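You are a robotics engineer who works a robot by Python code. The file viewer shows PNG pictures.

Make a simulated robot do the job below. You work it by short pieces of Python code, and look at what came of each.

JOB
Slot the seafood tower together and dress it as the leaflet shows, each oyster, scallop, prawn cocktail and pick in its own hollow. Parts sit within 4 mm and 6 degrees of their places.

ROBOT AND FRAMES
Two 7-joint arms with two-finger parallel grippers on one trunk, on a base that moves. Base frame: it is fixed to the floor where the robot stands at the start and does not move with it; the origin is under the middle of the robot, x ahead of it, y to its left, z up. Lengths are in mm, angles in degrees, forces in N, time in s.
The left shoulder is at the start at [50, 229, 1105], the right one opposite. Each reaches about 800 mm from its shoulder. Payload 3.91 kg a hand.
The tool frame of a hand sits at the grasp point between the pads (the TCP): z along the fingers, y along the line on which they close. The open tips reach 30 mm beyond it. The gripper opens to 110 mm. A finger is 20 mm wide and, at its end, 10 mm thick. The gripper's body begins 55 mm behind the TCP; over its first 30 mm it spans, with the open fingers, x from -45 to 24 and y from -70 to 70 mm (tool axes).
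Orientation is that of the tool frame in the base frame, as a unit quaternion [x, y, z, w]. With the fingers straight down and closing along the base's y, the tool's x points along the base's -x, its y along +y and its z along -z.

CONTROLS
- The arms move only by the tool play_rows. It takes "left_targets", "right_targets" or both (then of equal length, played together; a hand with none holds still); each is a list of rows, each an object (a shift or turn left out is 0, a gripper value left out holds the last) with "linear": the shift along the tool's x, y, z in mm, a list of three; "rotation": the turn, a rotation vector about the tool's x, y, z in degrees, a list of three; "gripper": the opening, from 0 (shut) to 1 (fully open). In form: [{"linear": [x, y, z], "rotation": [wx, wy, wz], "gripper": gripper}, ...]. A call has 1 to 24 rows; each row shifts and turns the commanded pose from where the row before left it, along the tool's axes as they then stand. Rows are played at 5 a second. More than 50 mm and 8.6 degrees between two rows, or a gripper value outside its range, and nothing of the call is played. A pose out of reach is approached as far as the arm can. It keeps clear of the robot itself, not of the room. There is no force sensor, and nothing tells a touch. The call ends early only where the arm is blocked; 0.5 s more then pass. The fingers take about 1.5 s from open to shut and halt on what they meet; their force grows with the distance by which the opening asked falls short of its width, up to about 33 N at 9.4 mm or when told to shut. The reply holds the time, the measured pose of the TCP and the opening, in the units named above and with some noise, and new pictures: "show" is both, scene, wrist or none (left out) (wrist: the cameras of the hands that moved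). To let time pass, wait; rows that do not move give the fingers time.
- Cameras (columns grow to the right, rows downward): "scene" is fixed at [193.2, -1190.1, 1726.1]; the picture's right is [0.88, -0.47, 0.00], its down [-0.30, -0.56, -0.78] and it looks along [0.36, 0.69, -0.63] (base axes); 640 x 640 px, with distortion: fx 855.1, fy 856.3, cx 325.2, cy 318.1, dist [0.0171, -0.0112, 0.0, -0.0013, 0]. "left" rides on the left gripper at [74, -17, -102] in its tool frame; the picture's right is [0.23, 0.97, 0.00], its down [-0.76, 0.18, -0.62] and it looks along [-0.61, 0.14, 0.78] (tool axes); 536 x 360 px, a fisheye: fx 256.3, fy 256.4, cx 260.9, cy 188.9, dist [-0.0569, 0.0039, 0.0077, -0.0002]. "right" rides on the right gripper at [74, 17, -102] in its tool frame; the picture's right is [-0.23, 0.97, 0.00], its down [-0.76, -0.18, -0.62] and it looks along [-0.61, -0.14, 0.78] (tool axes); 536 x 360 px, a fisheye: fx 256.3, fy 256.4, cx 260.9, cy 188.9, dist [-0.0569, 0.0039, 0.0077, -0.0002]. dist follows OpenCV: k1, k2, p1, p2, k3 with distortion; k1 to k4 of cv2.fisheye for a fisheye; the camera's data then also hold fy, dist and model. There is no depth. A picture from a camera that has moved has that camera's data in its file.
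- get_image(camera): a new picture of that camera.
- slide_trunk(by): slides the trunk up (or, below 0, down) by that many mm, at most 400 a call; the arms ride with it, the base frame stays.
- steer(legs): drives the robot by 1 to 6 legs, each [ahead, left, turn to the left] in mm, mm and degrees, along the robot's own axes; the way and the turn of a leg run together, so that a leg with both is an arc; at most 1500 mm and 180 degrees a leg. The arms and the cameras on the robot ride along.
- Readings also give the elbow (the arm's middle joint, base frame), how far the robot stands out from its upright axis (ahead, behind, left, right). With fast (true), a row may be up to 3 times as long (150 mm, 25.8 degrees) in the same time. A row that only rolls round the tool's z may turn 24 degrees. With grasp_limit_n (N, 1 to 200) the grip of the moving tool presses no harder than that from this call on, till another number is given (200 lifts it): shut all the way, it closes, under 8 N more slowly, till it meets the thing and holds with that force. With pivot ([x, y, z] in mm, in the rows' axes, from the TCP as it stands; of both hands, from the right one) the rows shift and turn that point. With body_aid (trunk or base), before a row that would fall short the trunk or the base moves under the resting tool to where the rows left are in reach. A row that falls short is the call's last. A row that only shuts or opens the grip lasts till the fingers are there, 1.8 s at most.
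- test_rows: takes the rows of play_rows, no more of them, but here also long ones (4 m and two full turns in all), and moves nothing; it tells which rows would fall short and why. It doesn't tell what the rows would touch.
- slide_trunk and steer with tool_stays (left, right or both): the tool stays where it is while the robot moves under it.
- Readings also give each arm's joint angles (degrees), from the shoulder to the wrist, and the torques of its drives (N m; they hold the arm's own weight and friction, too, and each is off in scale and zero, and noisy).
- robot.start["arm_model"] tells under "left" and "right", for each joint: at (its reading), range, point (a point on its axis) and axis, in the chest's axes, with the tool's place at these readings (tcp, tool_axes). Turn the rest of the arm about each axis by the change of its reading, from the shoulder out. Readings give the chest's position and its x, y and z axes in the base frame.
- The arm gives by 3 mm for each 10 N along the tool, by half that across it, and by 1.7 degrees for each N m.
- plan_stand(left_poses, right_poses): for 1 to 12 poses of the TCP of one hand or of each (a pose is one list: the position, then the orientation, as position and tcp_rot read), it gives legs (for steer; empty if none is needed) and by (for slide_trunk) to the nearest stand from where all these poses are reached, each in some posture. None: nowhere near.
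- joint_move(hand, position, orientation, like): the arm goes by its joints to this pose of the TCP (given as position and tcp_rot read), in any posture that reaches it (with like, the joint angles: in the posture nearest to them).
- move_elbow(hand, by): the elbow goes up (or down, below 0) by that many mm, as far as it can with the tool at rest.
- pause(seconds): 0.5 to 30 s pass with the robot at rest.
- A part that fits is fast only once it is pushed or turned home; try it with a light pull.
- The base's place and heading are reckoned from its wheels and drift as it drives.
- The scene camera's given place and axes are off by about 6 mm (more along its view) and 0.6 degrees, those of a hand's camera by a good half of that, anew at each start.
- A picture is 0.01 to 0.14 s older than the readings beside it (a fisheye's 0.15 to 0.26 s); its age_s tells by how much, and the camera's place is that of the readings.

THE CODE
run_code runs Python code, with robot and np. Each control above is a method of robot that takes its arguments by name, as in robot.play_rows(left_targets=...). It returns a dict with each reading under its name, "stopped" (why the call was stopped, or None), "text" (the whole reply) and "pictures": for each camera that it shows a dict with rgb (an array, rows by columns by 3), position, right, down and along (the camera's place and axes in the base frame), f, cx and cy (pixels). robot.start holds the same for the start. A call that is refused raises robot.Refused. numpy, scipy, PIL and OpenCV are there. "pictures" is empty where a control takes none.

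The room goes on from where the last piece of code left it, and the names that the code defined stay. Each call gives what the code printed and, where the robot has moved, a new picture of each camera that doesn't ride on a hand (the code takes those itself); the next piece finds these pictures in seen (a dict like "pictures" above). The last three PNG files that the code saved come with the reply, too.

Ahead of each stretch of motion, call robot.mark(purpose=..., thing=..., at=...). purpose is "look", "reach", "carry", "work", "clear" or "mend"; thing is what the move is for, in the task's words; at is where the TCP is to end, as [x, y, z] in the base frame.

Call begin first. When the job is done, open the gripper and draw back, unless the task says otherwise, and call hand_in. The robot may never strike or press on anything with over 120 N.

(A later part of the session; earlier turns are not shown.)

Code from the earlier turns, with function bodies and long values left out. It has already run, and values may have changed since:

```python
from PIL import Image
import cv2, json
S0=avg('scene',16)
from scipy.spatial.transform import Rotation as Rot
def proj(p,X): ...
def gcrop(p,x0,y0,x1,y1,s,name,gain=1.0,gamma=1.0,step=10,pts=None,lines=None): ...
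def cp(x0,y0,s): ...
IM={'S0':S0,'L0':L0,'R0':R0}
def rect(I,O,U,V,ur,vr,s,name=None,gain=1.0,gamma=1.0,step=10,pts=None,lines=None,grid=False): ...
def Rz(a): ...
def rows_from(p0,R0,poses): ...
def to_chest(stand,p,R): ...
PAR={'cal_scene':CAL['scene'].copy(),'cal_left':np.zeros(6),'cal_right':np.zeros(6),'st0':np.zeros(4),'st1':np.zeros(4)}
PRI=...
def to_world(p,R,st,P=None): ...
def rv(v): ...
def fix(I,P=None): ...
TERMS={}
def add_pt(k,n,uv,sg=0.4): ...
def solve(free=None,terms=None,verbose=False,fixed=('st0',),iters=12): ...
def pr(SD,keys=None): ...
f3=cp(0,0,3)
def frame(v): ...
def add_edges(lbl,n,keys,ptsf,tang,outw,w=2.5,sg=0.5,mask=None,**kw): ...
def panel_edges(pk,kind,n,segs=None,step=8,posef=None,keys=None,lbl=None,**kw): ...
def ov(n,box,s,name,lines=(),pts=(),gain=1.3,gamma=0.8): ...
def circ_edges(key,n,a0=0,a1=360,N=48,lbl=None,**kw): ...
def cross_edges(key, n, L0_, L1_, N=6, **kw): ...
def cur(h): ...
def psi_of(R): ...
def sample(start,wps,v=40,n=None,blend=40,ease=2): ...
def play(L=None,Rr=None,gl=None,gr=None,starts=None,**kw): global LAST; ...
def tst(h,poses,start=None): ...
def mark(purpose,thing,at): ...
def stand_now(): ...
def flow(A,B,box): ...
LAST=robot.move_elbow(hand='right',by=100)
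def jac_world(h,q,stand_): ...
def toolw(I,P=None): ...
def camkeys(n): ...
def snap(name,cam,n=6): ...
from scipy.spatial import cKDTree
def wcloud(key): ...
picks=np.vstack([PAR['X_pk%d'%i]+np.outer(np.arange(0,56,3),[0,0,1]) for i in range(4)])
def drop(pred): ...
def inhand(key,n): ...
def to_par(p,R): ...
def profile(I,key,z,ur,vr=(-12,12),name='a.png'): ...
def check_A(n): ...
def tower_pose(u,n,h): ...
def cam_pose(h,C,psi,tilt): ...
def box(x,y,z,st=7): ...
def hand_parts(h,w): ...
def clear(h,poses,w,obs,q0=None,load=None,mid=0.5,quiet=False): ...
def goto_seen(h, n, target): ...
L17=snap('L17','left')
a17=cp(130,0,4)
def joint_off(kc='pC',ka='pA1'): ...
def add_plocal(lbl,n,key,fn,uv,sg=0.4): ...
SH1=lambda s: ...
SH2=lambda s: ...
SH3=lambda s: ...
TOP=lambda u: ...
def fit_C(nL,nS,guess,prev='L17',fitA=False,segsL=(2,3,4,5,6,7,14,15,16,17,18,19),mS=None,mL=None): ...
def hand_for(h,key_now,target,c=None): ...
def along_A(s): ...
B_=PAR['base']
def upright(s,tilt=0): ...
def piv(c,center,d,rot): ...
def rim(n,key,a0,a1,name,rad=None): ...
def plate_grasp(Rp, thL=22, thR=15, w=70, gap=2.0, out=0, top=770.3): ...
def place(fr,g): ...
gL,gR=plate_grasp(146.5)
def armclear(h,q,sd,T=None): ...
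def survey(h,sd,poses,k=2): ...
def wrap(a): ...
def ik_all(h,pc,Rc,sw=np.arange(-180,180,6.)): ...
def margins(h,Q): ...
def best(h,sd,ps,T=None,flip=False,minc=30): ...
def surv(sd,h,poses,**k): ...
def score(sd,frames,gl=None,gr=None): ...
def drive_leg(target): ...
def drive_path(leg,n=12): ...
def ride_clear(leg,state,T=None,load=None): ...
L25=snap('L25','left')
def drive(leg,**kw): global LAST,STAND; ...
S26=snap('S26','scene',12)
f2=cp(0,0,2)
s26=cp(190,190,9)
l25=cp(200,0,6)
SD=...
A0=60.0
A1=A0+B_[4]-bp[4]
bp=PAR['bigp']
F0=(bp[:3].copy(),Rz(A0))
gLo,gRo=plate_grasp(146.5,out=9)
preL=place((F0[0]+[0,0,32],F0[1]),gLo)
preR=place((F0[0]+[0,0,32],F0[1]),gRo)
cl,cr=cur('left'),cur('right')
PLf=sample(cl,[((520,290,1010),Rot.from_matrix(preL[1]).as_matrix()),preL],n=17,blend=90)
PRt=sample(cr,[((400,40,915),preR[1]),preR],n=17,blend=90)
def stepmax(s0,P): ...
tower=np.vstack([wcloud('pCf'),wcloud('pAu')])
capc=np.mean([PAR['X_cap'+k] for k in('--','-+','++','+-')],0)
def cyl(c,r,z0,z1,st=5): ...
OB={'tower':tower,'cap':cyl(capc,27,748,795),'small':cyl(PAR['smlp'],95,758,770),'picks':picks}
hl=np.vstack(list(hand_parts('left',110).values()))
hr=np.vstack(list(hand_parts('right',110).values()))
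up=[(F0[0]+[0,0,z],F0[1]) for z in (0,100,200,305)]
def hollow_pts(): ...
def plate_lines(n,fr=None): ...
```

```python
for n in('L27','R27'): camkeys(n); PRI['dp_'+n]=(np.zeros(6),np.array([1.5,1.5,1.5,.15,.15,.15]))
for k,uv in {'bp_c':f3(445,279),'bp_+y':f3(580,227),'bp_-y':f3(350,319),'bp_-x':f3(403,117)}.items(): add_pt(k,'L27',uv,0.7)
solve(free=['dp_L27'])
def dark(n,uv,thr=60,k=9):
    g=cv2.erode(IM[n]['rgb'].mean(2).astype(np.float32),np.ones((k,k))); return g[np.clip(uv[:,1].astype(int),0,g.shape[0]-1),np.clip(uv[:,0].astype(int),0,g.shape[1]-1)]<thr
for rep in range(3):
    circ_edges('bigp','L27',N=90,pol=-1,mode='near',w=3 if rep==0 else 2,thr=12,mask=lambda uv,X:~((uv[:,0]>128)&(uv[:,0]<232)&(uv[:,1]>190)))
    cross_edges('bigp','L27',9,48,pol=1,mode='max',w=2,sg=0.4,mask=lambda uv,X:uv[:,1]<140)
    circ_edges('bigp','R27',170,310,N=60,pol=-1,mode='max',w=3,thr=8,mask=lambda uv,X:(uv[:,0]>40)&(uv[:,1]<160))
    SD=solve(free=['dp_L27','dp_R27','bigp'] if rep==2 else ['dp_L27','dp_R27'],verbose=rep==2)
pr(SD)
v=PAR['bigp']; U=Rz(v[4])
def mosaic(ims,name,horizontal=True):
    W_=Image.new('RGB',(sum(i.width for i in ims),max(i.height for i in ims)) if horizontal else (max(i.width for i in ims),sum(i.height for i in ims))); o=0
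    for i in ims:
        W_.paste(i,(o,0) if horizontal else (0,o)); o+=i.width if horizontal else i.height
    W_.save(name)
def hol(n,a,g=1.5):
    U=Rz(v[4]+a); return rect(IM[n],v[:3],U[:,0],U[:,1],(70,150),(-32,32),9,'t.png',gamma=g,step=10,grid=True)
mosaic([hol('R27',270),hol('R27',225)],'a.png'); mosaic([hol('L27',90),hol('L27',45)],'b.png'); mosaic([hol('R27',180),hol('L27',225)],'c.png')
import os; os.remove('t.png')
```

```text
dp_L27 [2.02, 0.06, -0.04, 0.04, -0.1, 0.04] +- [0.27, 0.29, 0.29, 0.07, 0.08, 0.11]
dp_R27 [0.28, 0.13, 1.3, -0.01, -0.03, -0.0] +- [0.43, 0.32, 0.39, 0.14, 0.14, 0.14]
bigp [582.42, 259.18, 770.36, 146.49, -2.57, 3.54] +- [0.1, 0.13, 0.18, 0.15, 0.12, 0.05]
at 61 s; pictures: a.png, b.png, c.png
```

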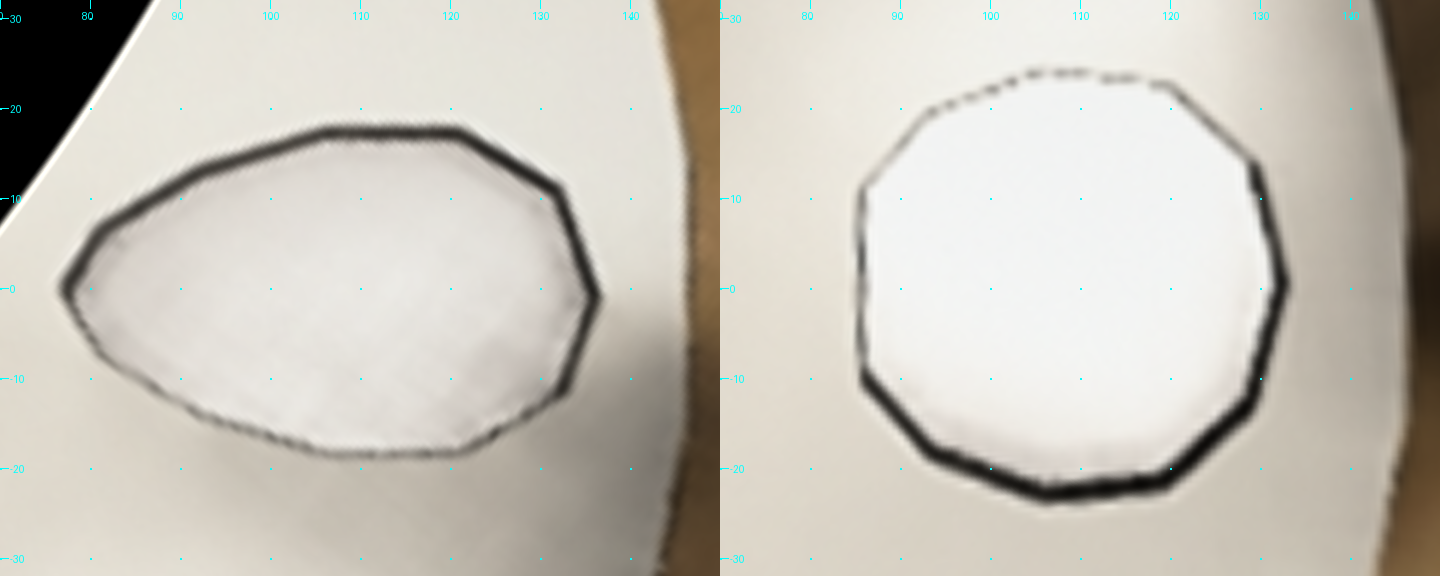

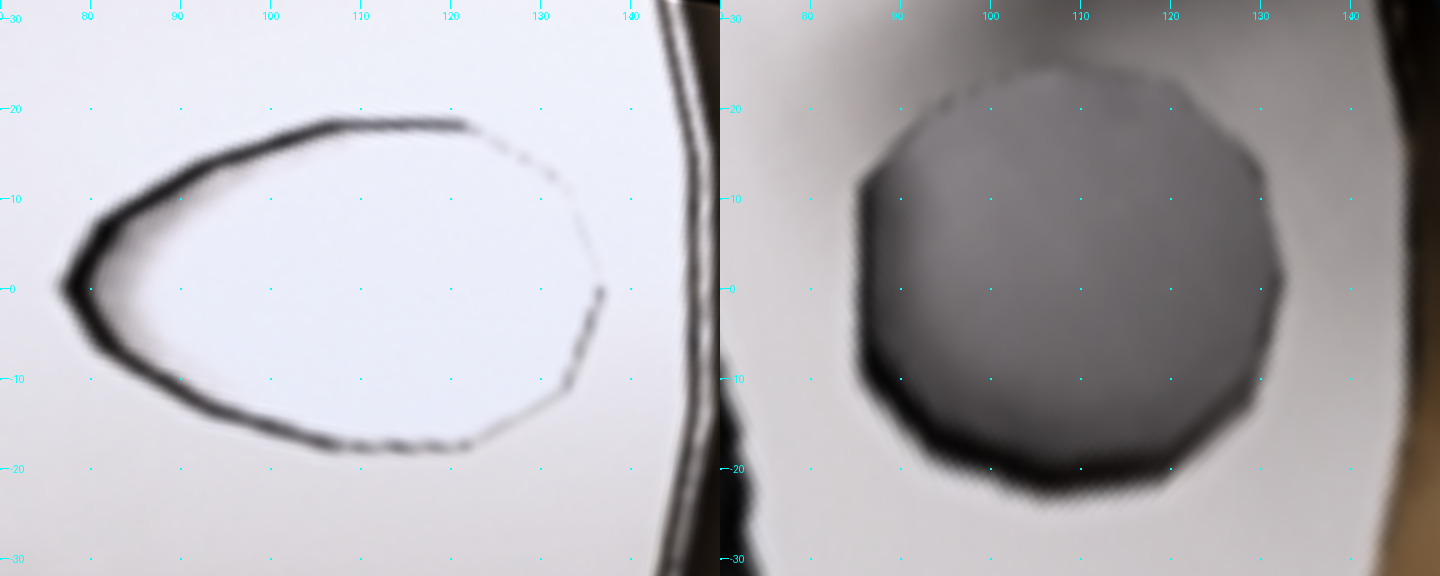

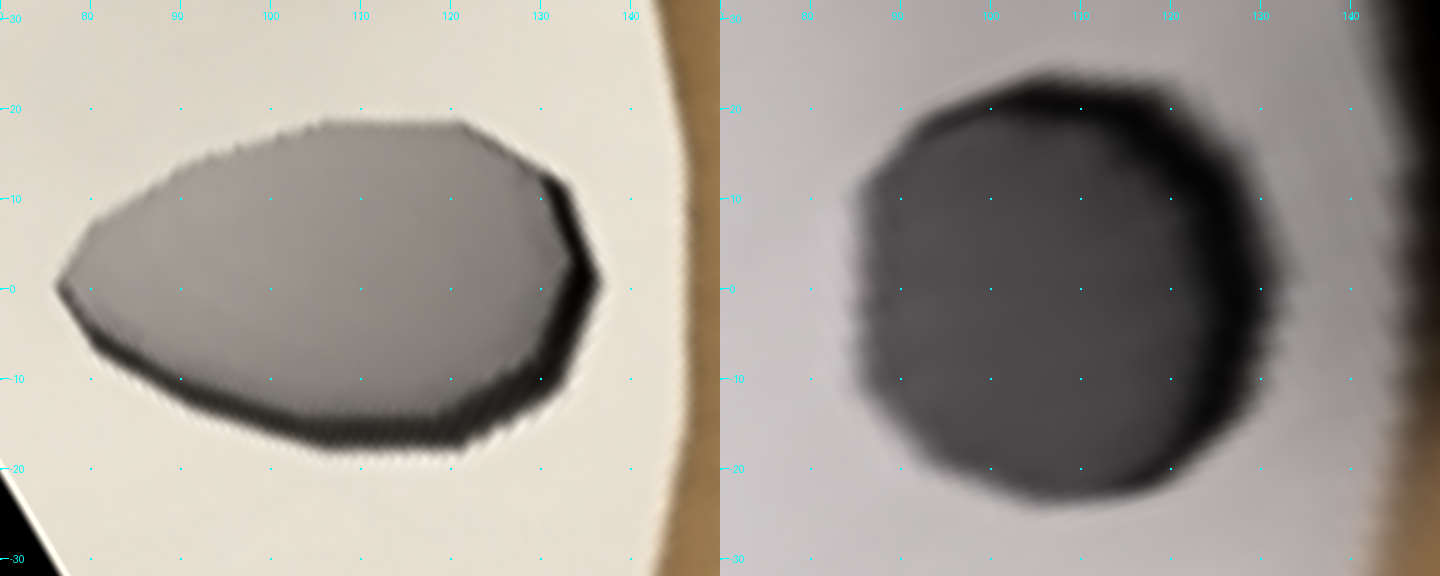

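```python
OY=np.array([(76.5,0),(80.5,6.8),(91.5,13.4),(106,18.3),(121.3,18.3),(132.8,11.7),(136.8,0)]); OY=np.vstack([OY,(OY*[1,-1])[-2:0:-1]])
SCP=np.array([(85.2,10.7),(93,19.2),(106,24),(119.8,22.4),(129.6,13.2),(133.3,0)]); SCP=np.vstack([SCP,(SCP*[1,-1])[-2::-1]])
def hollow_pts(): return np.vstack([OY,OY[:1]]),np.vstack([SCP,SCP[:1]])
def plate_model(kind='big'):
    Pn=[];Tn=[];On=[];tag=[]
    def poly(q,t,k=2):
        q=np.array(q,float); cen=q.mean(0)
        for i in range(len(q)):
            a,b_=q[i],q[(i+1)%len(q)]; tt=(b_-a)/np.linalg.norm(b_-a); o=np.array([tt[1],-tt[0]]); o*=np.sign(o@(a-cen))
            for j in range(k): Pn.append(a+(b_-a)*(j+.5)/k if k>1 else (a+b_)/2); Tn.append(tt); On.append(o); tag.append(t)
    if kind=='big':
        an=np.radians(np.arange(32)*11.25+5.625); poly(146.95*np.stack([np.cos(an),np.sin(an)],1),'rim',3)
        for a in range(0,360,45): poly((OY if a%90==0 else SCP)@Rz(a)[:2,:2].T,'hol',1)
        us=np.linspace(9,48,7)
    else:
        an=np.radians(np.arange(64)*5.625); poly(94.5*np.stack([np.cos(an),np.sin(an)],1),'rim',1)
        an=np.radians(np.arange(16)*22.5)
        for a in range(45,360,90): poly((np.array([SH_R,0])+SH_r*np.stack([np.cos(an),np.sin(an)],1))@Rz(a)[:2,:2].T,'hol',1)
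        us=np.linspace(8,24,4)
    for a in range(0,360,90):
        Q=Rz(a)[:2,:2]
        for u in us:
            for s_ in(-1,1): Pn.append(Q@[u,3.55*s_]); Tn.append(Q@[1,0]); On.append(Q@[0,s_]); tag.append('slot')
    z=lambda a:np.c_[np.array(a),np.zeros(len(a))]
    return z(Pn),z(Tn),z(On),np.array(tag)
PM={'big':plate_model()}
def hand_mask(n):
    # pixels covered by this camera's own fingers and body
    I=IM[n]; m=np.zeros(I['rgb'].shape[:2],np.uint8)
    if I['cam']=='scene': return m
    F=fix(I); p,R=toolw(I); w=I['width']
    for s_ in(-1,1):
        for bx in (box((-11,11),(w/2,w/2+11),(8,31),6),box((-11,11),(w/2,w/2+17),(-60,10),6)):
            cv2.fillConvexPoly(m,cv2.convexHull(proj(F,p+(bx*[1,s_,1])@R.T).astype(np.int32)),1)
    e=proj(F,p+np.array([[25,y,-55] for y in np.linspace(-72,72,30)])@R.T); cv2.fillPoly(m,[np.vstack([e,[[e[-1,0]+40,360],[e[0,0]-40,360]]]).astype(np.int32)],1)
    yy,xx=np.mgrid[:m.shape[0],:m.shape[1]]; m[np.hypot(xx-265,yy-184)>258]=1
    return cv2.dilate(m,np.ones((7,7),np.uint8))
def inmask(m,uv): return m[np.clip(uv[:,1].round().astype(int),0,m.shape[0]-1),np.clip(uv[:,0].round().astype(int),0,m.shape[1]-1)]>0
def plate_edges(key,n,kind='big',w=2.5,extra=None,tags=('rim','hol','slot'),sg=0.4):
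    Pn,Tn,On,tag=PM[kind]; p,R=frame(PAR[key]); hm=hand_mask(n); F=fix(IM[n]); cnt=[]
    for t in tags:
        s_=tag==t; L=Pn[s_]
        def pts(P,L=L):
            p,R=frame(P[key]); return p+L@R.T
        def mk(uv,X):
            ok=~inmask(hm,uv)
            if extra is not None: ok&=extra(uv,X)
            return ok
        cnt.append(add_edges(key+t,n,[key],pts,Tn[s_]@R.T,On[s_]@R.T,w=w,sg=sg,mask=mk,pol=-1 if t=='rim' else 1,mode='near' if t=='rim' else 'max',thr=7))
    return cnt
PAR['BP0']=np.array([v[0],v[1],v[2],0,0,v[4]])
def cam_on_plate(n,key='BP0',kind='big',extra=None,prev=None):
    camkeys(n); PRI['dp_'+n]=(np.zeros(6),np.array([2,2,2,.15,.15,.15]))
    if prev: PAR['dp_'+n]=PAR['dp_'+prev].copy()
    for rep in range(3):
        c_=plate_edges(key,n,kind,w=(4,2.5,1.5)[rep],extra=extra); SD=solve(free=['dp_'+n],verbose=rep==2)
    print(n,c_,end=' '); pr(SD)
cam_on_plate('L27'); cam_on_plate('R27')
gL3,gR3=plate_grasp(146.8,out=3,gap=2.3); gL6,gR6=plate_grasp(146.8,out=7,gap=2.3)
cl,cr=cur('left'),cur('right')
PLf=sample(cl,[goto_seen('left','L27',place((F0[0]+[0,0,14],F0[1]),gL6)),goto_seen('left','L27',place(F0,gL3))],n=4,blend=6,ease=0)
PRt=sample(cr,[goto_seen('right','R27',place((F0[0]+[0,0,14],F0[1]),gR6)),goto_seen('right','R27',place(F0,gR3))],n=4,blend=6,ease=0)
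play(L=PLf,Rr=PRt,starts={'left':cl,'right':cr})
L28=snap('L28','left'); R28=snap('R28','right'); S28=snap('S28','scene')
cam_on_plate('L28',prev='L27'); cam_on_plate('R28',prev='R27')
def rel_to(fr,pose_): return fr[1].T@(pose_[0]-fr[0]),fr[1].T@pose_[1]
for n,g in (('L28',gL3),('R28',gR3)):
    q_=rel_to(F0,toolw(IM[n])); print(n,'off',q_[0]-g[0],Rot.from_matrix(q_[1]@g[1].T).as_rotvec(degrees=True).round(2).tolist())
ov('L28',(0,0,536,280),2,'a.png',plate_lines('L28'),gain=1,gamma=1.0); ov('R28',(0,0,536,280),2,'b.png',plate_lines('R28'),gain=1.3,gamma=0.8); gcrop(S28,80,170,200,300,7,'c.png',1.5,0.8)
```

```text
L27 [np.int64(50), np.int64(54), np.int64(53)] dp_L27 [2.16, -0.06, 0.08, 0.05, -0.12, -0.03] +- [0.11, 0.08, 0.15, 0.05, 0.05, 0.04]
R27 [np.int64(40), np.int64(35), np.int64(0)] dp_R27 [0.44, 0.22, 1.62, -0.06, 0.0, 0.01] +- [0.16, 0.13, 0.21, 0.1, 0.11, 0.05]
left t=62.3 at [643.3 369.1 797. ] ypr [-29.78, 0.14, -22.16] read-cam [ 0.2 -1.3 -0.9] w=69.8 err [-1.1  0.7  1.6] [-0.01, 0.28, 0.14]
    q [67.6, 49.7, -82.4, 95.7, -86.7, 69.1, -146.8] tau [12.76, 2.68, 7.05, 1.11, 0.11, -0.18, 0.03] elbow [550.0, 687.9, 1019.4] chest z 1098.7
right t=62.3 at [504.1 123.8 781.4] ypr [-119.82, 15.02, 0.22] read-cam [-0.2  2.3  0.5] w=109.4 err [-0.9 -1.9  0.5] [-0.1, 0.02, -0.16]
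    q [83.5, 38.5, -107.2, 107.3, -98.8, 56.7, -11.4] tau [9.14, -1.17, 3.89, 1.26, 0.15, -0.44, 0.14] elbow [277.3, -128.5, 1065.5] chest z 1098.7
L28 [np.int64(33), np.int64(53), np.int64(55)] dp_L28 [3.01, -0.23, -1.35, 0.12, -0.12, -0.07] +- [0.09, 0.07, 0.16, 0.05, 0.06, 0.04]
R28 [np.int64(32), np.int64(33), np.int64(0)] dp_R28 [1.26, 1.04, 0.85, -0.04, -0.08, -0.0] +- [0.1, 0.08, 0.18, 0.1, 0.1, 0.05]
L28 off [0.3 0.5 0.2] [0.28, 0.08, 0.11]
R28 off [-1.1 -0.4 -0.3] [-0.1, 0.05, -0.18]
at 62 s; pictures: scene, a.png, b.png, c.png
```

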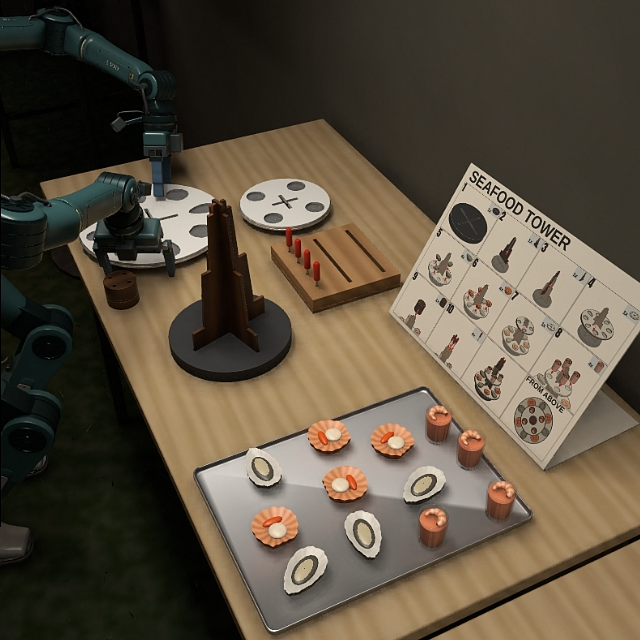

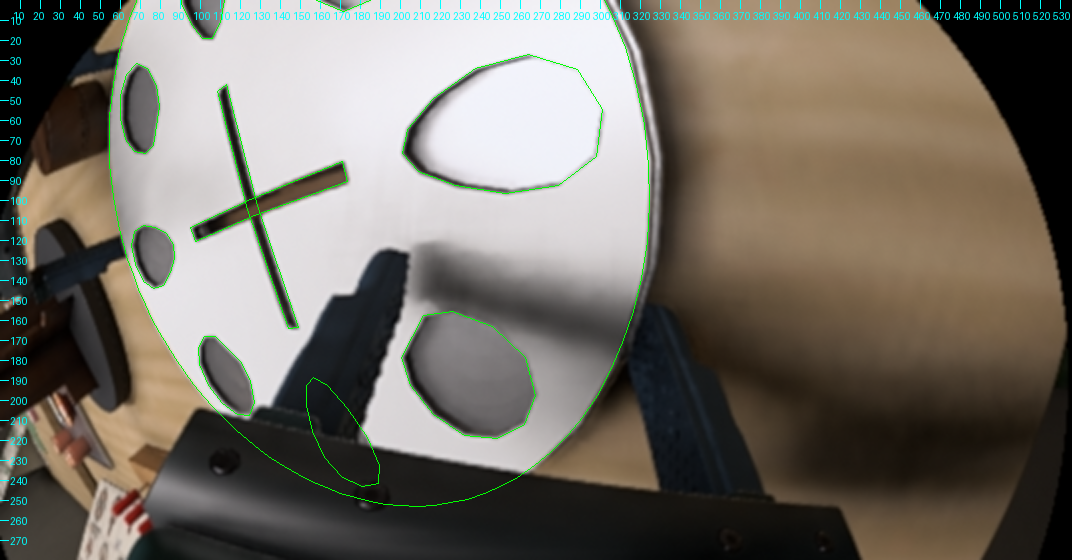

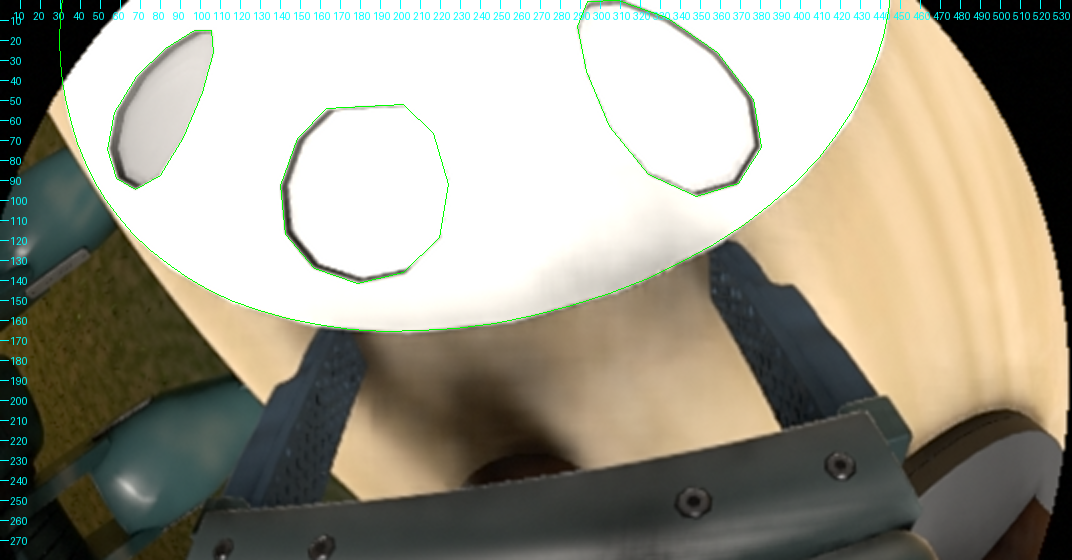

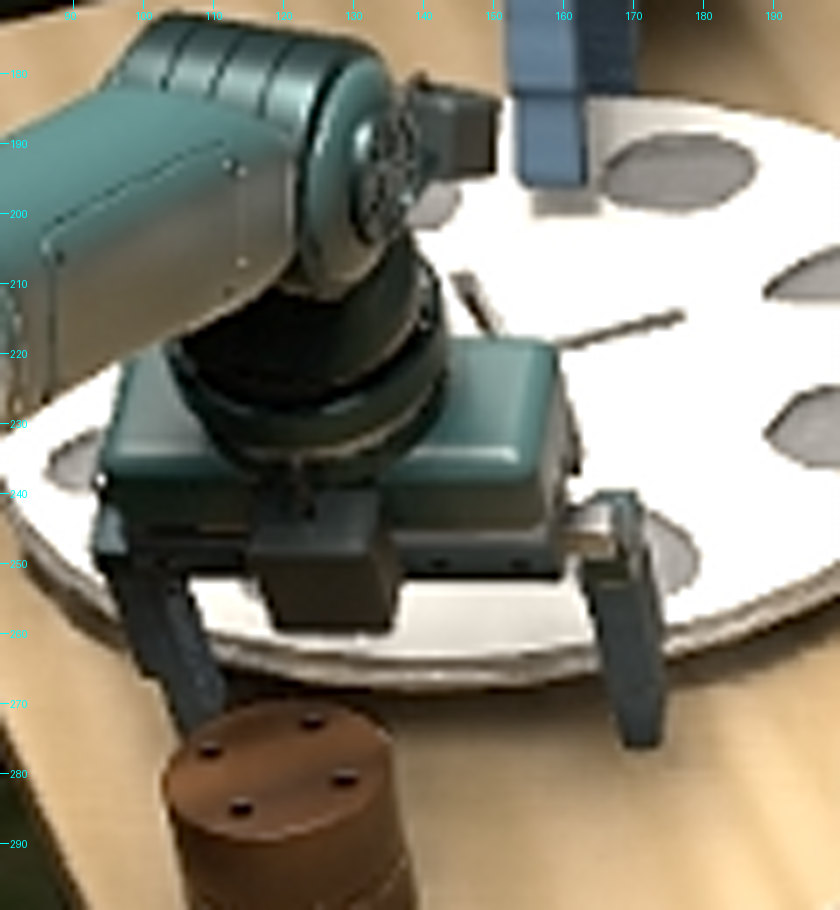

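```python
er=F0[1][:,0]
cl,cr=cur('left'),cur('right')
tauL0=np.array(LAST['left_joint torques']);tauR0=np.array(LAST['right_joint torques'])
def force(h,tau0,tau=None):
    J=jac_world(h,np.array(LAST[h+'_joint angles']),stand_now()); Jv=J[:3]*180/np.pi/1000; Jw=J[3:]
    A=np.vstack([Jv,Jw]).T; dt=(np.array(LAST[h+'_joint torques']) if tau is None else tau)-tau0; wgt=1/np.array([.5,.5,.3,.3,.1,.1,.05])
    A2=np.vstack([A*wgt[:,None],np.c_[np.zeros((3,3)),np.eye(3)/0.6]]); return np.linalg.lstsq(A2,np.r_[dt*wgt,0,0,0],rcond=None)[0]
play(L=sample(cl,[(cl[0]-er*7.2,cl[1])],n=4,ease=0),Rr=sample(cr,[(cr[0]+er*6.6,cr[1])],n=4,ease=0),starts={'left':cl,'right':cr})
print('force on plate L',F0[1].T@force('left',tauL0)[:3],'R',F0[1].T@force('right',tauR0)[:3])
L29=snap('L29','left'); R29=snap('R29','right'); S29=snap('S29','scene')
cam_on_plate('L29',prev='L28'); cam_on_plate('R29',prev='R28')
gL0,gR0=plate_grasp(146.8,out=0,gap=2.3)
for n,g in (('L29',gL0),('R29',gR0)):
    q_=rel_to(F0,toolw(IM[n])); print(n,'off',q_[0]-g[0],Rot.from_matrix(q_[1]@g[1].T).as_rotvec(degrees=True).round(2).tolist())
print('plate moved px',flow(S28,S29,(160,185,205,215)))
ov('L29',(200,0,400,260),4,'a.png',gain=1.4,gamma=0.7); ov('R29',(100,80,440,240),4,'b.png',gain=1.3,gamma=0.7)
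```

```text
left t=63.4 at [643.2 366.4 796.7] ypr [-29.23, -0.3, -21.14] read-cam [-1.5 -0.6 -0.9] w=71.3 err [ 3.4  3.5 -0.3] [0.67, -0.89, 0.55]
    q [67.8, 49.3, -82.7, 96.6, -88.4, 69.0, -144.8] tau [13.34, -3.98, 7.59, 3.98, 1.76, -1.17, -0.01] elbow [551.6, 685.0, 1019.4] chest z 1098.6
right t=63.4 at [506.4 125.3 780. ] ypr [-119.56, 14.64, 0.07] read-cam [0.6 1.2 1.2] w=109.9 err [-1.  -4.2 -1.4] [-0.26, 0.32, 0.3]
    q [83.5, 37.9, -107.0, 106.8, -98.5, 57.2, -11.6] tau [9.69, -3.95, 5.27, 1.63, 0.37, -2.49, 0.35] elbow [281.4, -127.1, 1064.4] chest z 1098.6
force on plate L [-12.2  -3.8   0.4] R [ 8.6 -1.5 -3.2]
L29 [np.int64(32), np.int64(53), np.int64(55)] dp_L29 [1.94, 0.29, -1.61, -0.16, 0.2, -0.26] +- [0.09, 0.07, 0.15, 0.05, 0.06, 0.04]
R29 [np.int64(33), np.int64(34), np.int64(0)] dp_R29 [1.08, 1.42, 0.9, -0.01, -0.07, 0.07] +- [0.1, 0.08, 0.17, 0.1, 0.1, 0.05]
L29 off [ 0.8  0.5 -0.3] [-0.03, -0.54, 0.46]
R29 off [-1.4 -1.3 -1.6] [0.07, 0.41, 0.2]
plate moved px [0.1 0.1]
at 63 s; pictures: scene, a.png, b.png
```

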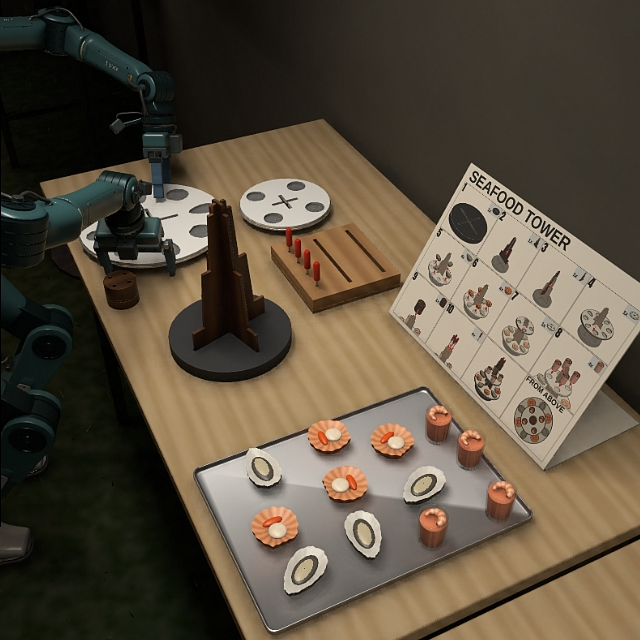

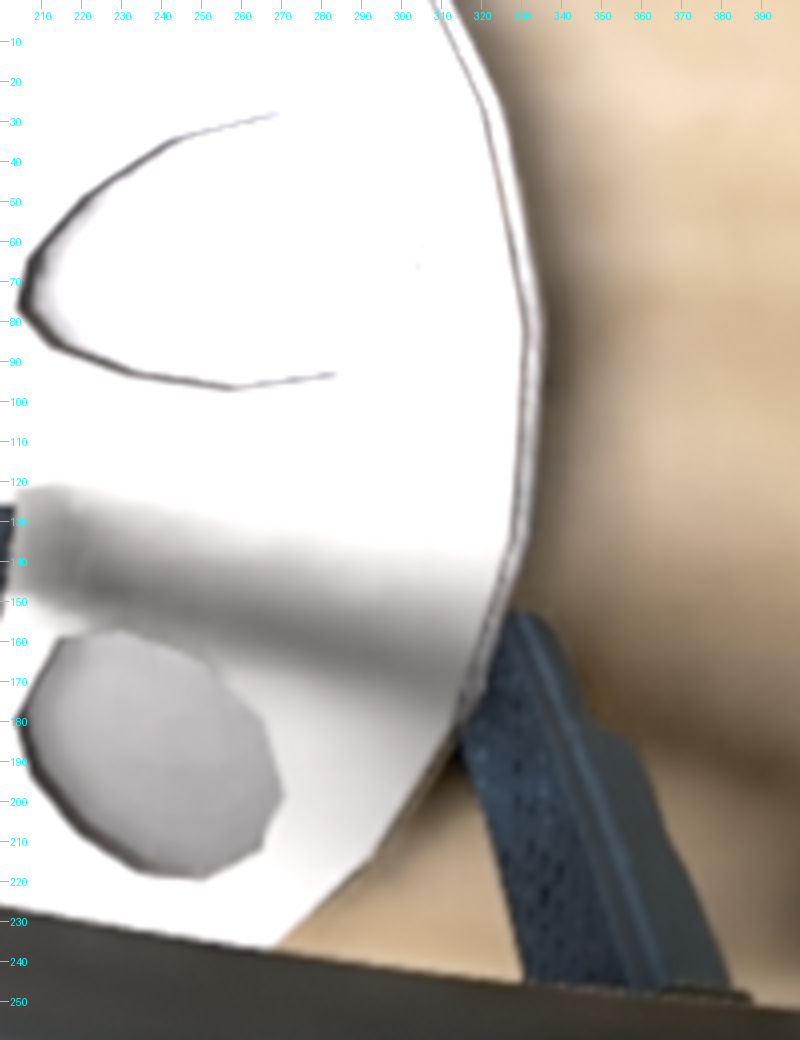

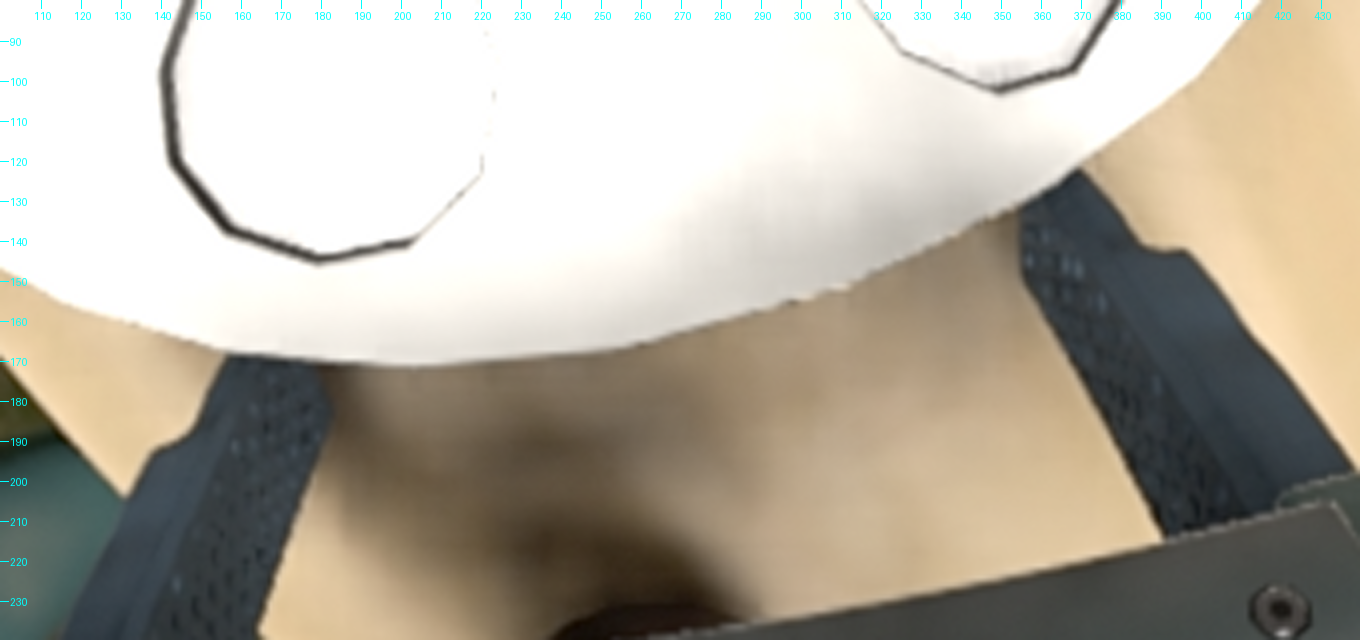

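```python
mark('carry','big plate',place(((B_[0],B_[1],816),Rz(A1)),gR)[0])
cl,cr=cur('left'),cur('right')
play(L=sample(cl,[(cl[0]-er*0.8+[0,0,16],cl[1])],n=4,ease=1),Rr=sample(cr,[(cr[0]+er*0.8+[0,0,17],cr[1])],n=4,ease=1),starts={'left':cl,'right':cr})
print('force on plate L',F0[1].T@force('left',tauL0)[:3],'R',F0[1].T@force('right',tauR0)[:3])
L30=snap('L30','left'); R30=snap('R30','right'); S30=snap('S30','scene')
def plate_in_hand(n,prev_pose,kind='big',extra=None):
    # plate pose in the tool frame, from this picture alone
    camkeys(n); p,R=toolw(IM[n]); k='PL'+n; PAR[k]=to_par(p+R@prev_pose[0],R@prev_pose[1]); PRI[k]=(PAR[k].copy(),np.array([5,5,5,2,2,2.]))
    for rep in range(3):
        plate_edges(k,n,kind,w=(4,2.5,1.5)[rep],extra=extra); solve(free=[k])
    out=inhand(k,n); drop(lambda l:k in TERMS[l][0])
    a,A=frame(PAR[k]); print(n,'plate',PAR[k].round(2).tolist(),'slip (world axes)',(R@(out[0]-prev_pose[0])).round(2).tolist(),(R@Rot.from_matrix(out[1]@prev_pose[1].T).as_rotvec(degrees=True)).round(2).tolist()); return out
HL=inhand('BP0','L29'); HR=inhand('BP0','R29')
HL=plate_in_hand('L30',HL); HR=plate_in_hand('R30',HR)
gcrop(S30,70,160,250,300,6,'c.png',1.4,0.8)
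```

```text
left t=64.5 at [642.7 366.1 811.3] ypr [-29.31, -0.22, -20.97] read-cam [-0.7 -0.3 -1.1] w=72.1 err [-0.1  0.4 -1.5] [0.19, -0.01, -0.08]
    q [69.2, 49.8, -82.0, 97.8, -87.6, 70.6, -143.9] tau [14.72, -3.39, 8.84, 4.63, 2.33, -1.32, 0.06] elbow [551.9, 687.6, 1022.7] chest z 1099.1
right t=64.5 at [506.6 126.2 793.7] ypr [-119.59, 14.06, 0.05] read-cam [-0.4  1.   0.3] w=110.0 err [-0.2  0.2 -3.3] [-0.49, 0.3, -0.03]
    q [85.0, 38.1, -106.1, 107.9, -97.3, 59.2, -11.1] tau [11.72, -3.7, 7.43, 1.64, 0.67, -3.39, 0.26] elbow [277.2, -126.5, 1072.9] chest z 1099.1
force on plate L [-11.5  -1.2   5.2] R [ 8.6 -3.1  1.8]
L30 plate [580.07, 259.51, 786.71, 0.15, 0.27, -2.67] slip (world axes) [-0.39, 0.9, 1.11] [-0.19, 0.48, -0.27]
R30 plate [581.67, 258.25, 783.2, 0.22, 0.17, -2.71] slip (world axes) [-0.05, -0.22, 1.66] [0.71, -0.21, -0.04]
at 65 s; pictures: scene, c.png
```

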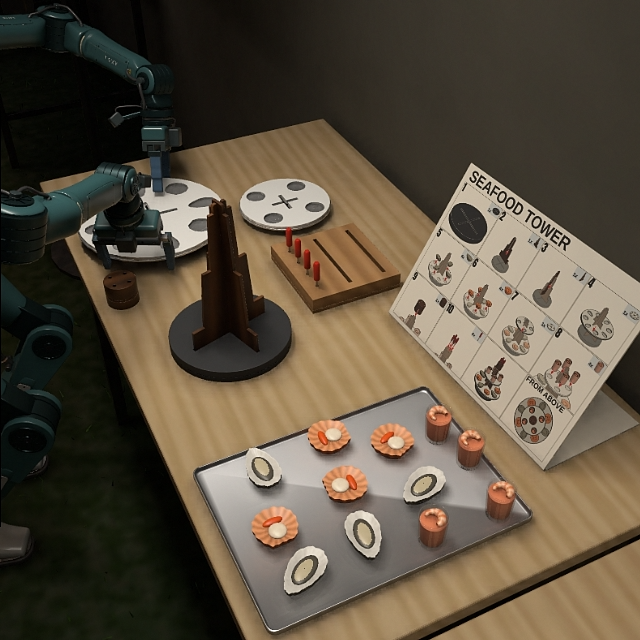

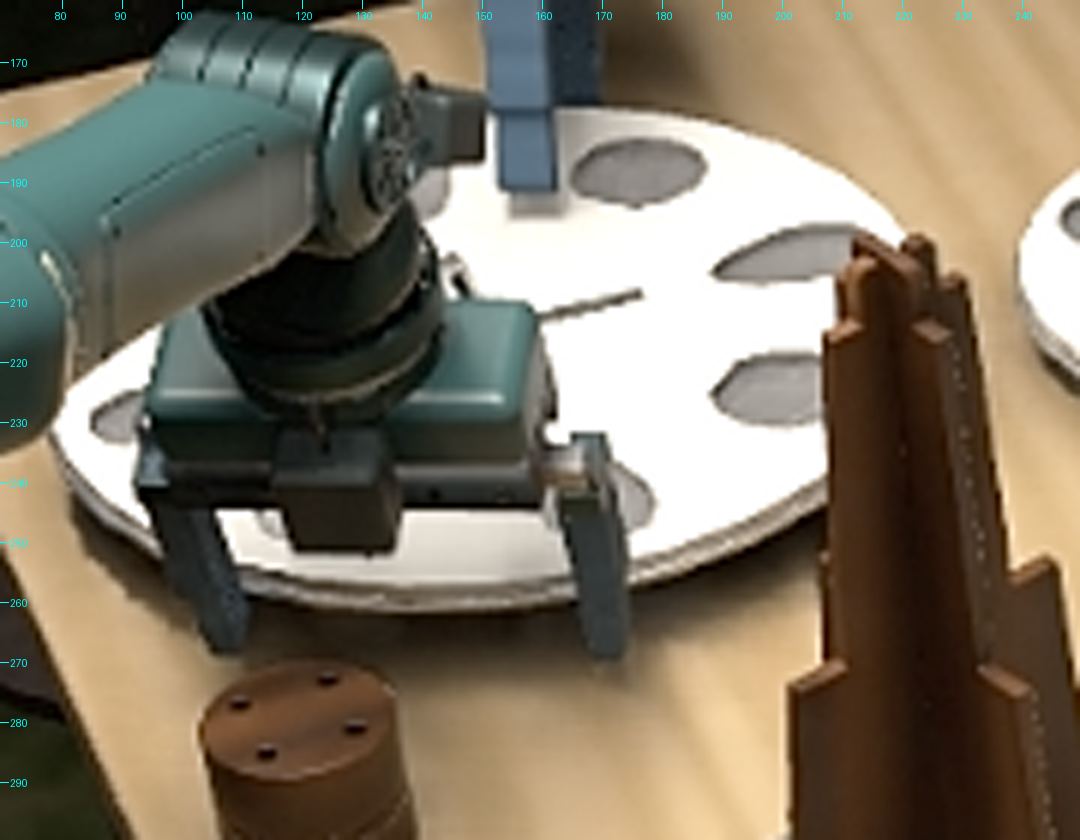

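```python
def unloaded_R(n):
    I=IM[n]; return to_world(np.zeros(3),Rot.from_matrix([I['tool'][1],I['read'][1]]).mean().as_matrix(),I['stand'])[1]
# commanded poses, kept in the chest's frame so that they ride with the base
def w2c(ps): return to_chest(stand_now(),*ps)
def c2w(ps):
    sd=stand_now(); Q=Rz(sd[2]); return (Q@ps[0]+[sd[0],sd[1],sd[3]],Q@ps[1])
HC={'left':(cur('left')[0],unloaded_R('L28')),'right':(cur('right')[0],unloaded_R('R28'))}
def both(wps,center,n,squeeze=0,ease=2,blend=20,dry=False):
    # rigid motion of the two commanded hand poses; wps: list of (shift, rotvec) about center
    center=np.array(center,float); Fs=sample((center,np.eye(3)),[(center+np.array(d,float),rv(np.array(r_,float))) for d,r_ in wps],n=n,ease=ease,blend=blend)
    ax=HC['left'][0]-HC['right'][0]; ax[2]=0; ax/=np.linalg.norm(ax); out={}
    for h,s_ in (('left',-1),('right',1)):
        p,R=HC[h]; out[h]=[(f[0]+f[1]@(p-center+s_*ax*squeeze/2*(i+1)/n),f[1]@R) for i,f in enumerate(Fs)]
    if dry:
        for h in out: print(tst(h,out[h],HC[h]))
        return
    r=play(L=out['left'],Rr=out['right'],starts=dict(HC))
    for h in out: HC[h]=out[h][-1]
    return r
r=both([((0,0,140),(0,0,0))],bp[:3],8)
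L31=snap('L31','left',3); R31=snap('R31','right',3)
HL=plate_in_hand('L31',HL); HR=plate_in_hand('R31',HR)
```

```text
left t=66.5 at [642.2 367.3 948.3] ypr [-29.24, -0.31, -20.84] read-cam [-2.2 -1.3 -0.1] w=72.1 err [-0.5  1.2 -2.9] [0.84, -1.07, 0.5]
    q [82.0, 51.0, -75.0, 101.8, -78.0, 85.3, -137.3] tau [14.89, -5.57, 9.55, 3.06, 2.81, -1.94, -0.01] elbow [557.7, 691.5, 1077.1] chest z 1101.6
right t=66.5 at [506.  126.1 933.3] ypr [-119.43, 13.86, -0.06] read-cam [1.4 1.  1.5] w=110.0 err [-0.6 -0.1 -0.4] [-0.85, 0.8, 0.48]
    q [98.7, 40.7, -96.8, 112.2, -81.5, 72.9, -11.5] tau [11.11, -4.58, 7.34, -0.5, 0.61, -4.16, 0.34] elbow [266.8, -135.5, 1136.3] chest z 1101.6
L31 plate [580.38, 260.77, 925.02, -0.32, 0.61, -2.55] slip (world axes) [0.31, 0.1, 1.68] [-0.55, 0.52, 0.07]
R31 plate [580.96, 258.59, 921.29, -0.35, 0.67, -2.49] slip (world axes) [-0.05, 0.08, -1.27] [-0.48, 0.34, 0.02]
at 66 s; pictures: scene
```

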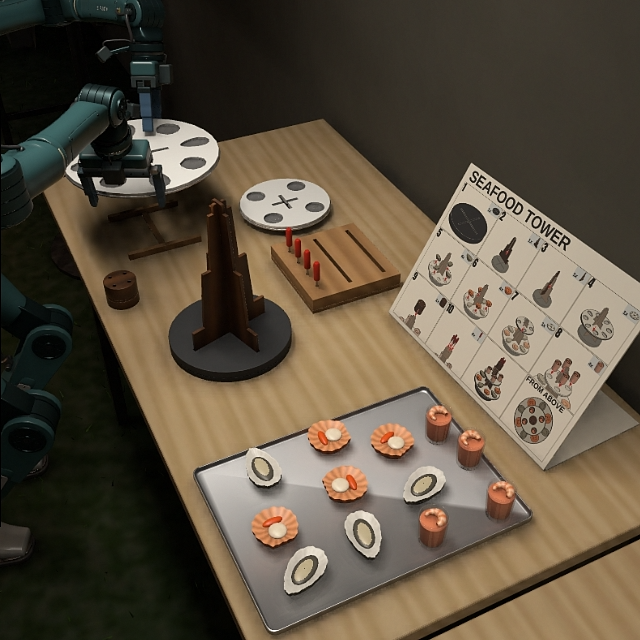

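```python
ctr=np.array([581,259,923.]); et=F0[1][:,1]
both([((0,0,150),-0.7*et)],ctr,8,dry=True)
r=both([((0,0,150),-0.7*et)],ctr,8)
L32=snap('L32','left',3); R32=snap('R32','right',3)
HL=plate_in_hand('L32',HL); HR=plate_in_hand('R32',HR)
sd=stand_now(); pl=(PAR['PLL32'][:3]+PAR['PLR32'][:3])/2
relp=Rz(-sd[2])@(pl-[sd[0],sd[1],0]); hdT=sd[2]+B_[4]-PAR['PLL32'][5]
stT=np.array([B_[0],B_[1],0])-Rz(hdT)@relp; print('target stand',stT[:2],hdT)
leg=drive_leg((stT[0],stT[1],hdT)); print(leg)
print(ride_clear(leg,{'right':(np.array(LAST['right_joint angles']),110),'left':(np.array(LAST['left_joint angles']),72)}))
print([np.round(s_[:3]).tolist() for s_ in drive_path(leg,5)])
```

```text
every row is in reach
every row is in reach
left t=68.5 at [ 639.6  367.3 1101.3] ypr [-29.32, 0.01, -20.28] read-cam [-0.3 -1.  -1.2] w=72.2 err [-3.   1.4 -1.4] [0.88, -0.72, 0.41]
    q [97.1, 45.1, -67.7, 92.9, -67.7, 102.4, -132.3] tau [15.7, -7.22, 8.97, 0.71, 2.65, -2.31, -0.06] elbow [570.5, 661.1, 1141.4] chest z 1104.0
right t=68.5 at [ 506.4  126.  1081.5] ypr [-119.36, 14.59, -0.19] read-cam [0.4 0.1 2.5] w=110.0 err [-0.2 -0.  -0.3] [-0.77, 0.9, 0.58]
    q [111.8, 38.5, -86.9, 104.1, -65.4, 87.4, -13.5] tau [10.49, -4.42, 6.54, -1.62, 0.81, -4.57, 0.37] elbow [261.6, -122.1, 1197.6] chest z 1104.0
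L32 plate [579.34, 260.3, 1075.15, 1.04, 0.86, -2.08] slip (world axes) [1.39, -0.71, -1.5] [0.69, 0.21, 0.55]
R32 plate [581.07, 259.15, 1072.83, 1.59, 0.98, -2.08] slip (world axes) [-0.39, 0.37, 1.06] [1.22, 0.49, 0.29]
target stand [ 140.5 -147.1] -5.090232643844712
[np.float64(108.2), np.float64(-504.6), np.float64(16.3)]
{'right': (25, 209, [549.0, -278.0, 1083.0]), 'left': (83, 264, [609.0, -11.0, 1100.0])}
[[151.0, 367.0, -21.0], [134.0, 239.0, -17.0], [127.0, 110.0, -13.0], [129.0, -19.0, -9.0], [140.0, -147.0, -5.0]]
at 68 s; pictures: scene
```

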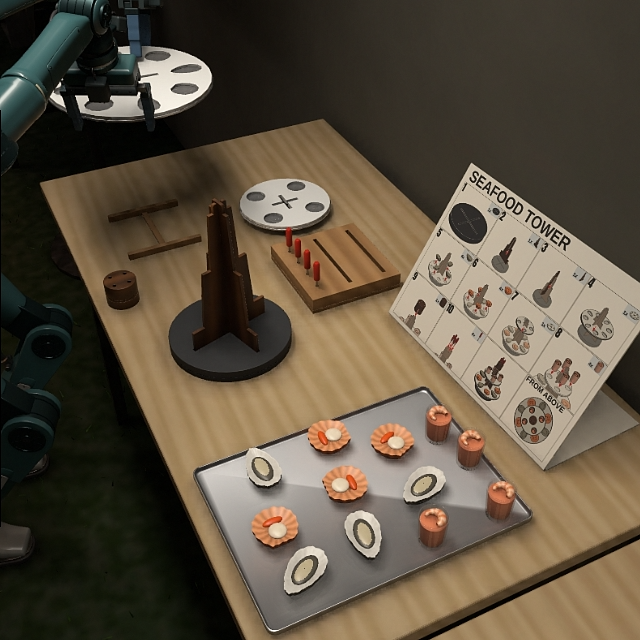

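```python
def contacts(nL,nR,kL=None,kR=None):
    out=[]
    for n,k,edges in ((nR,kR,[(9.7,55.5),(9.7,-55.5)]),(nL,kL,[(-9.7,None),(0,None),(9.7,None)])):
        a,A=frame(PAR[k or 'PL'+n]); p,R=toolw(IM[n])
        for x,y in edges:
            y=IM[n]['width']/2+0.5 if y is None else y
            t=A.T@(p+R@np.array([x,y,30])-a); u=A.T@R[:,2]; s_=(-11-t[2])/u[2]; c_=t+u*s_
            out.append('hook %.1f r %.1f'%(-s_,np.hypot(c_[0],c_[1])))
    print(nL,out)
contacts('L29','R29','BP0','BP0')
for i in (30,31,32): contacts('L%d'%i,'R%d'%i)
ov('R32',(20,0,500,240),3,'a.png',plate_lines('R32',frame(PAR['PLR32'])),gain=1.0,gamma=0.9); ov('L32',(20,0,500,260),3,'b.png',plate_lines('L32',frame(PAR['PLL32'])),gain=1.0,gamma=0.9)
```

```text
L29 ['hook 6.5 r 148.9', 'hook 6.3 r 148.4', 'hook 6.6 r 149.1', 'hook 6.6 r 148.7', 'hook 6.6 r 149.0']
L30 ['hook 6.2 r 148.8', 'hook 6.5 r 148.3', 'hook 6.8 r 149.0', 'hook 6.9 r 148.7', 'hook 6.9 r 148.9']
L31 ['hook 6.3 r 148.8', 'hook 6.7 r 148.3', 'hook 6.5 r 148.8', 'hook 6.6 r 148.5', 'hook 6.7 r 148.8']
L32 ['hook 4.3 r 148.9', 'hook 6.7 r 148.3', 'hook 6.2 r 148.5', 'hook 6.4 r 148.3', 'hook 6.6 r 148.7']
at 68 s; pictures: a.png, b.png
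```

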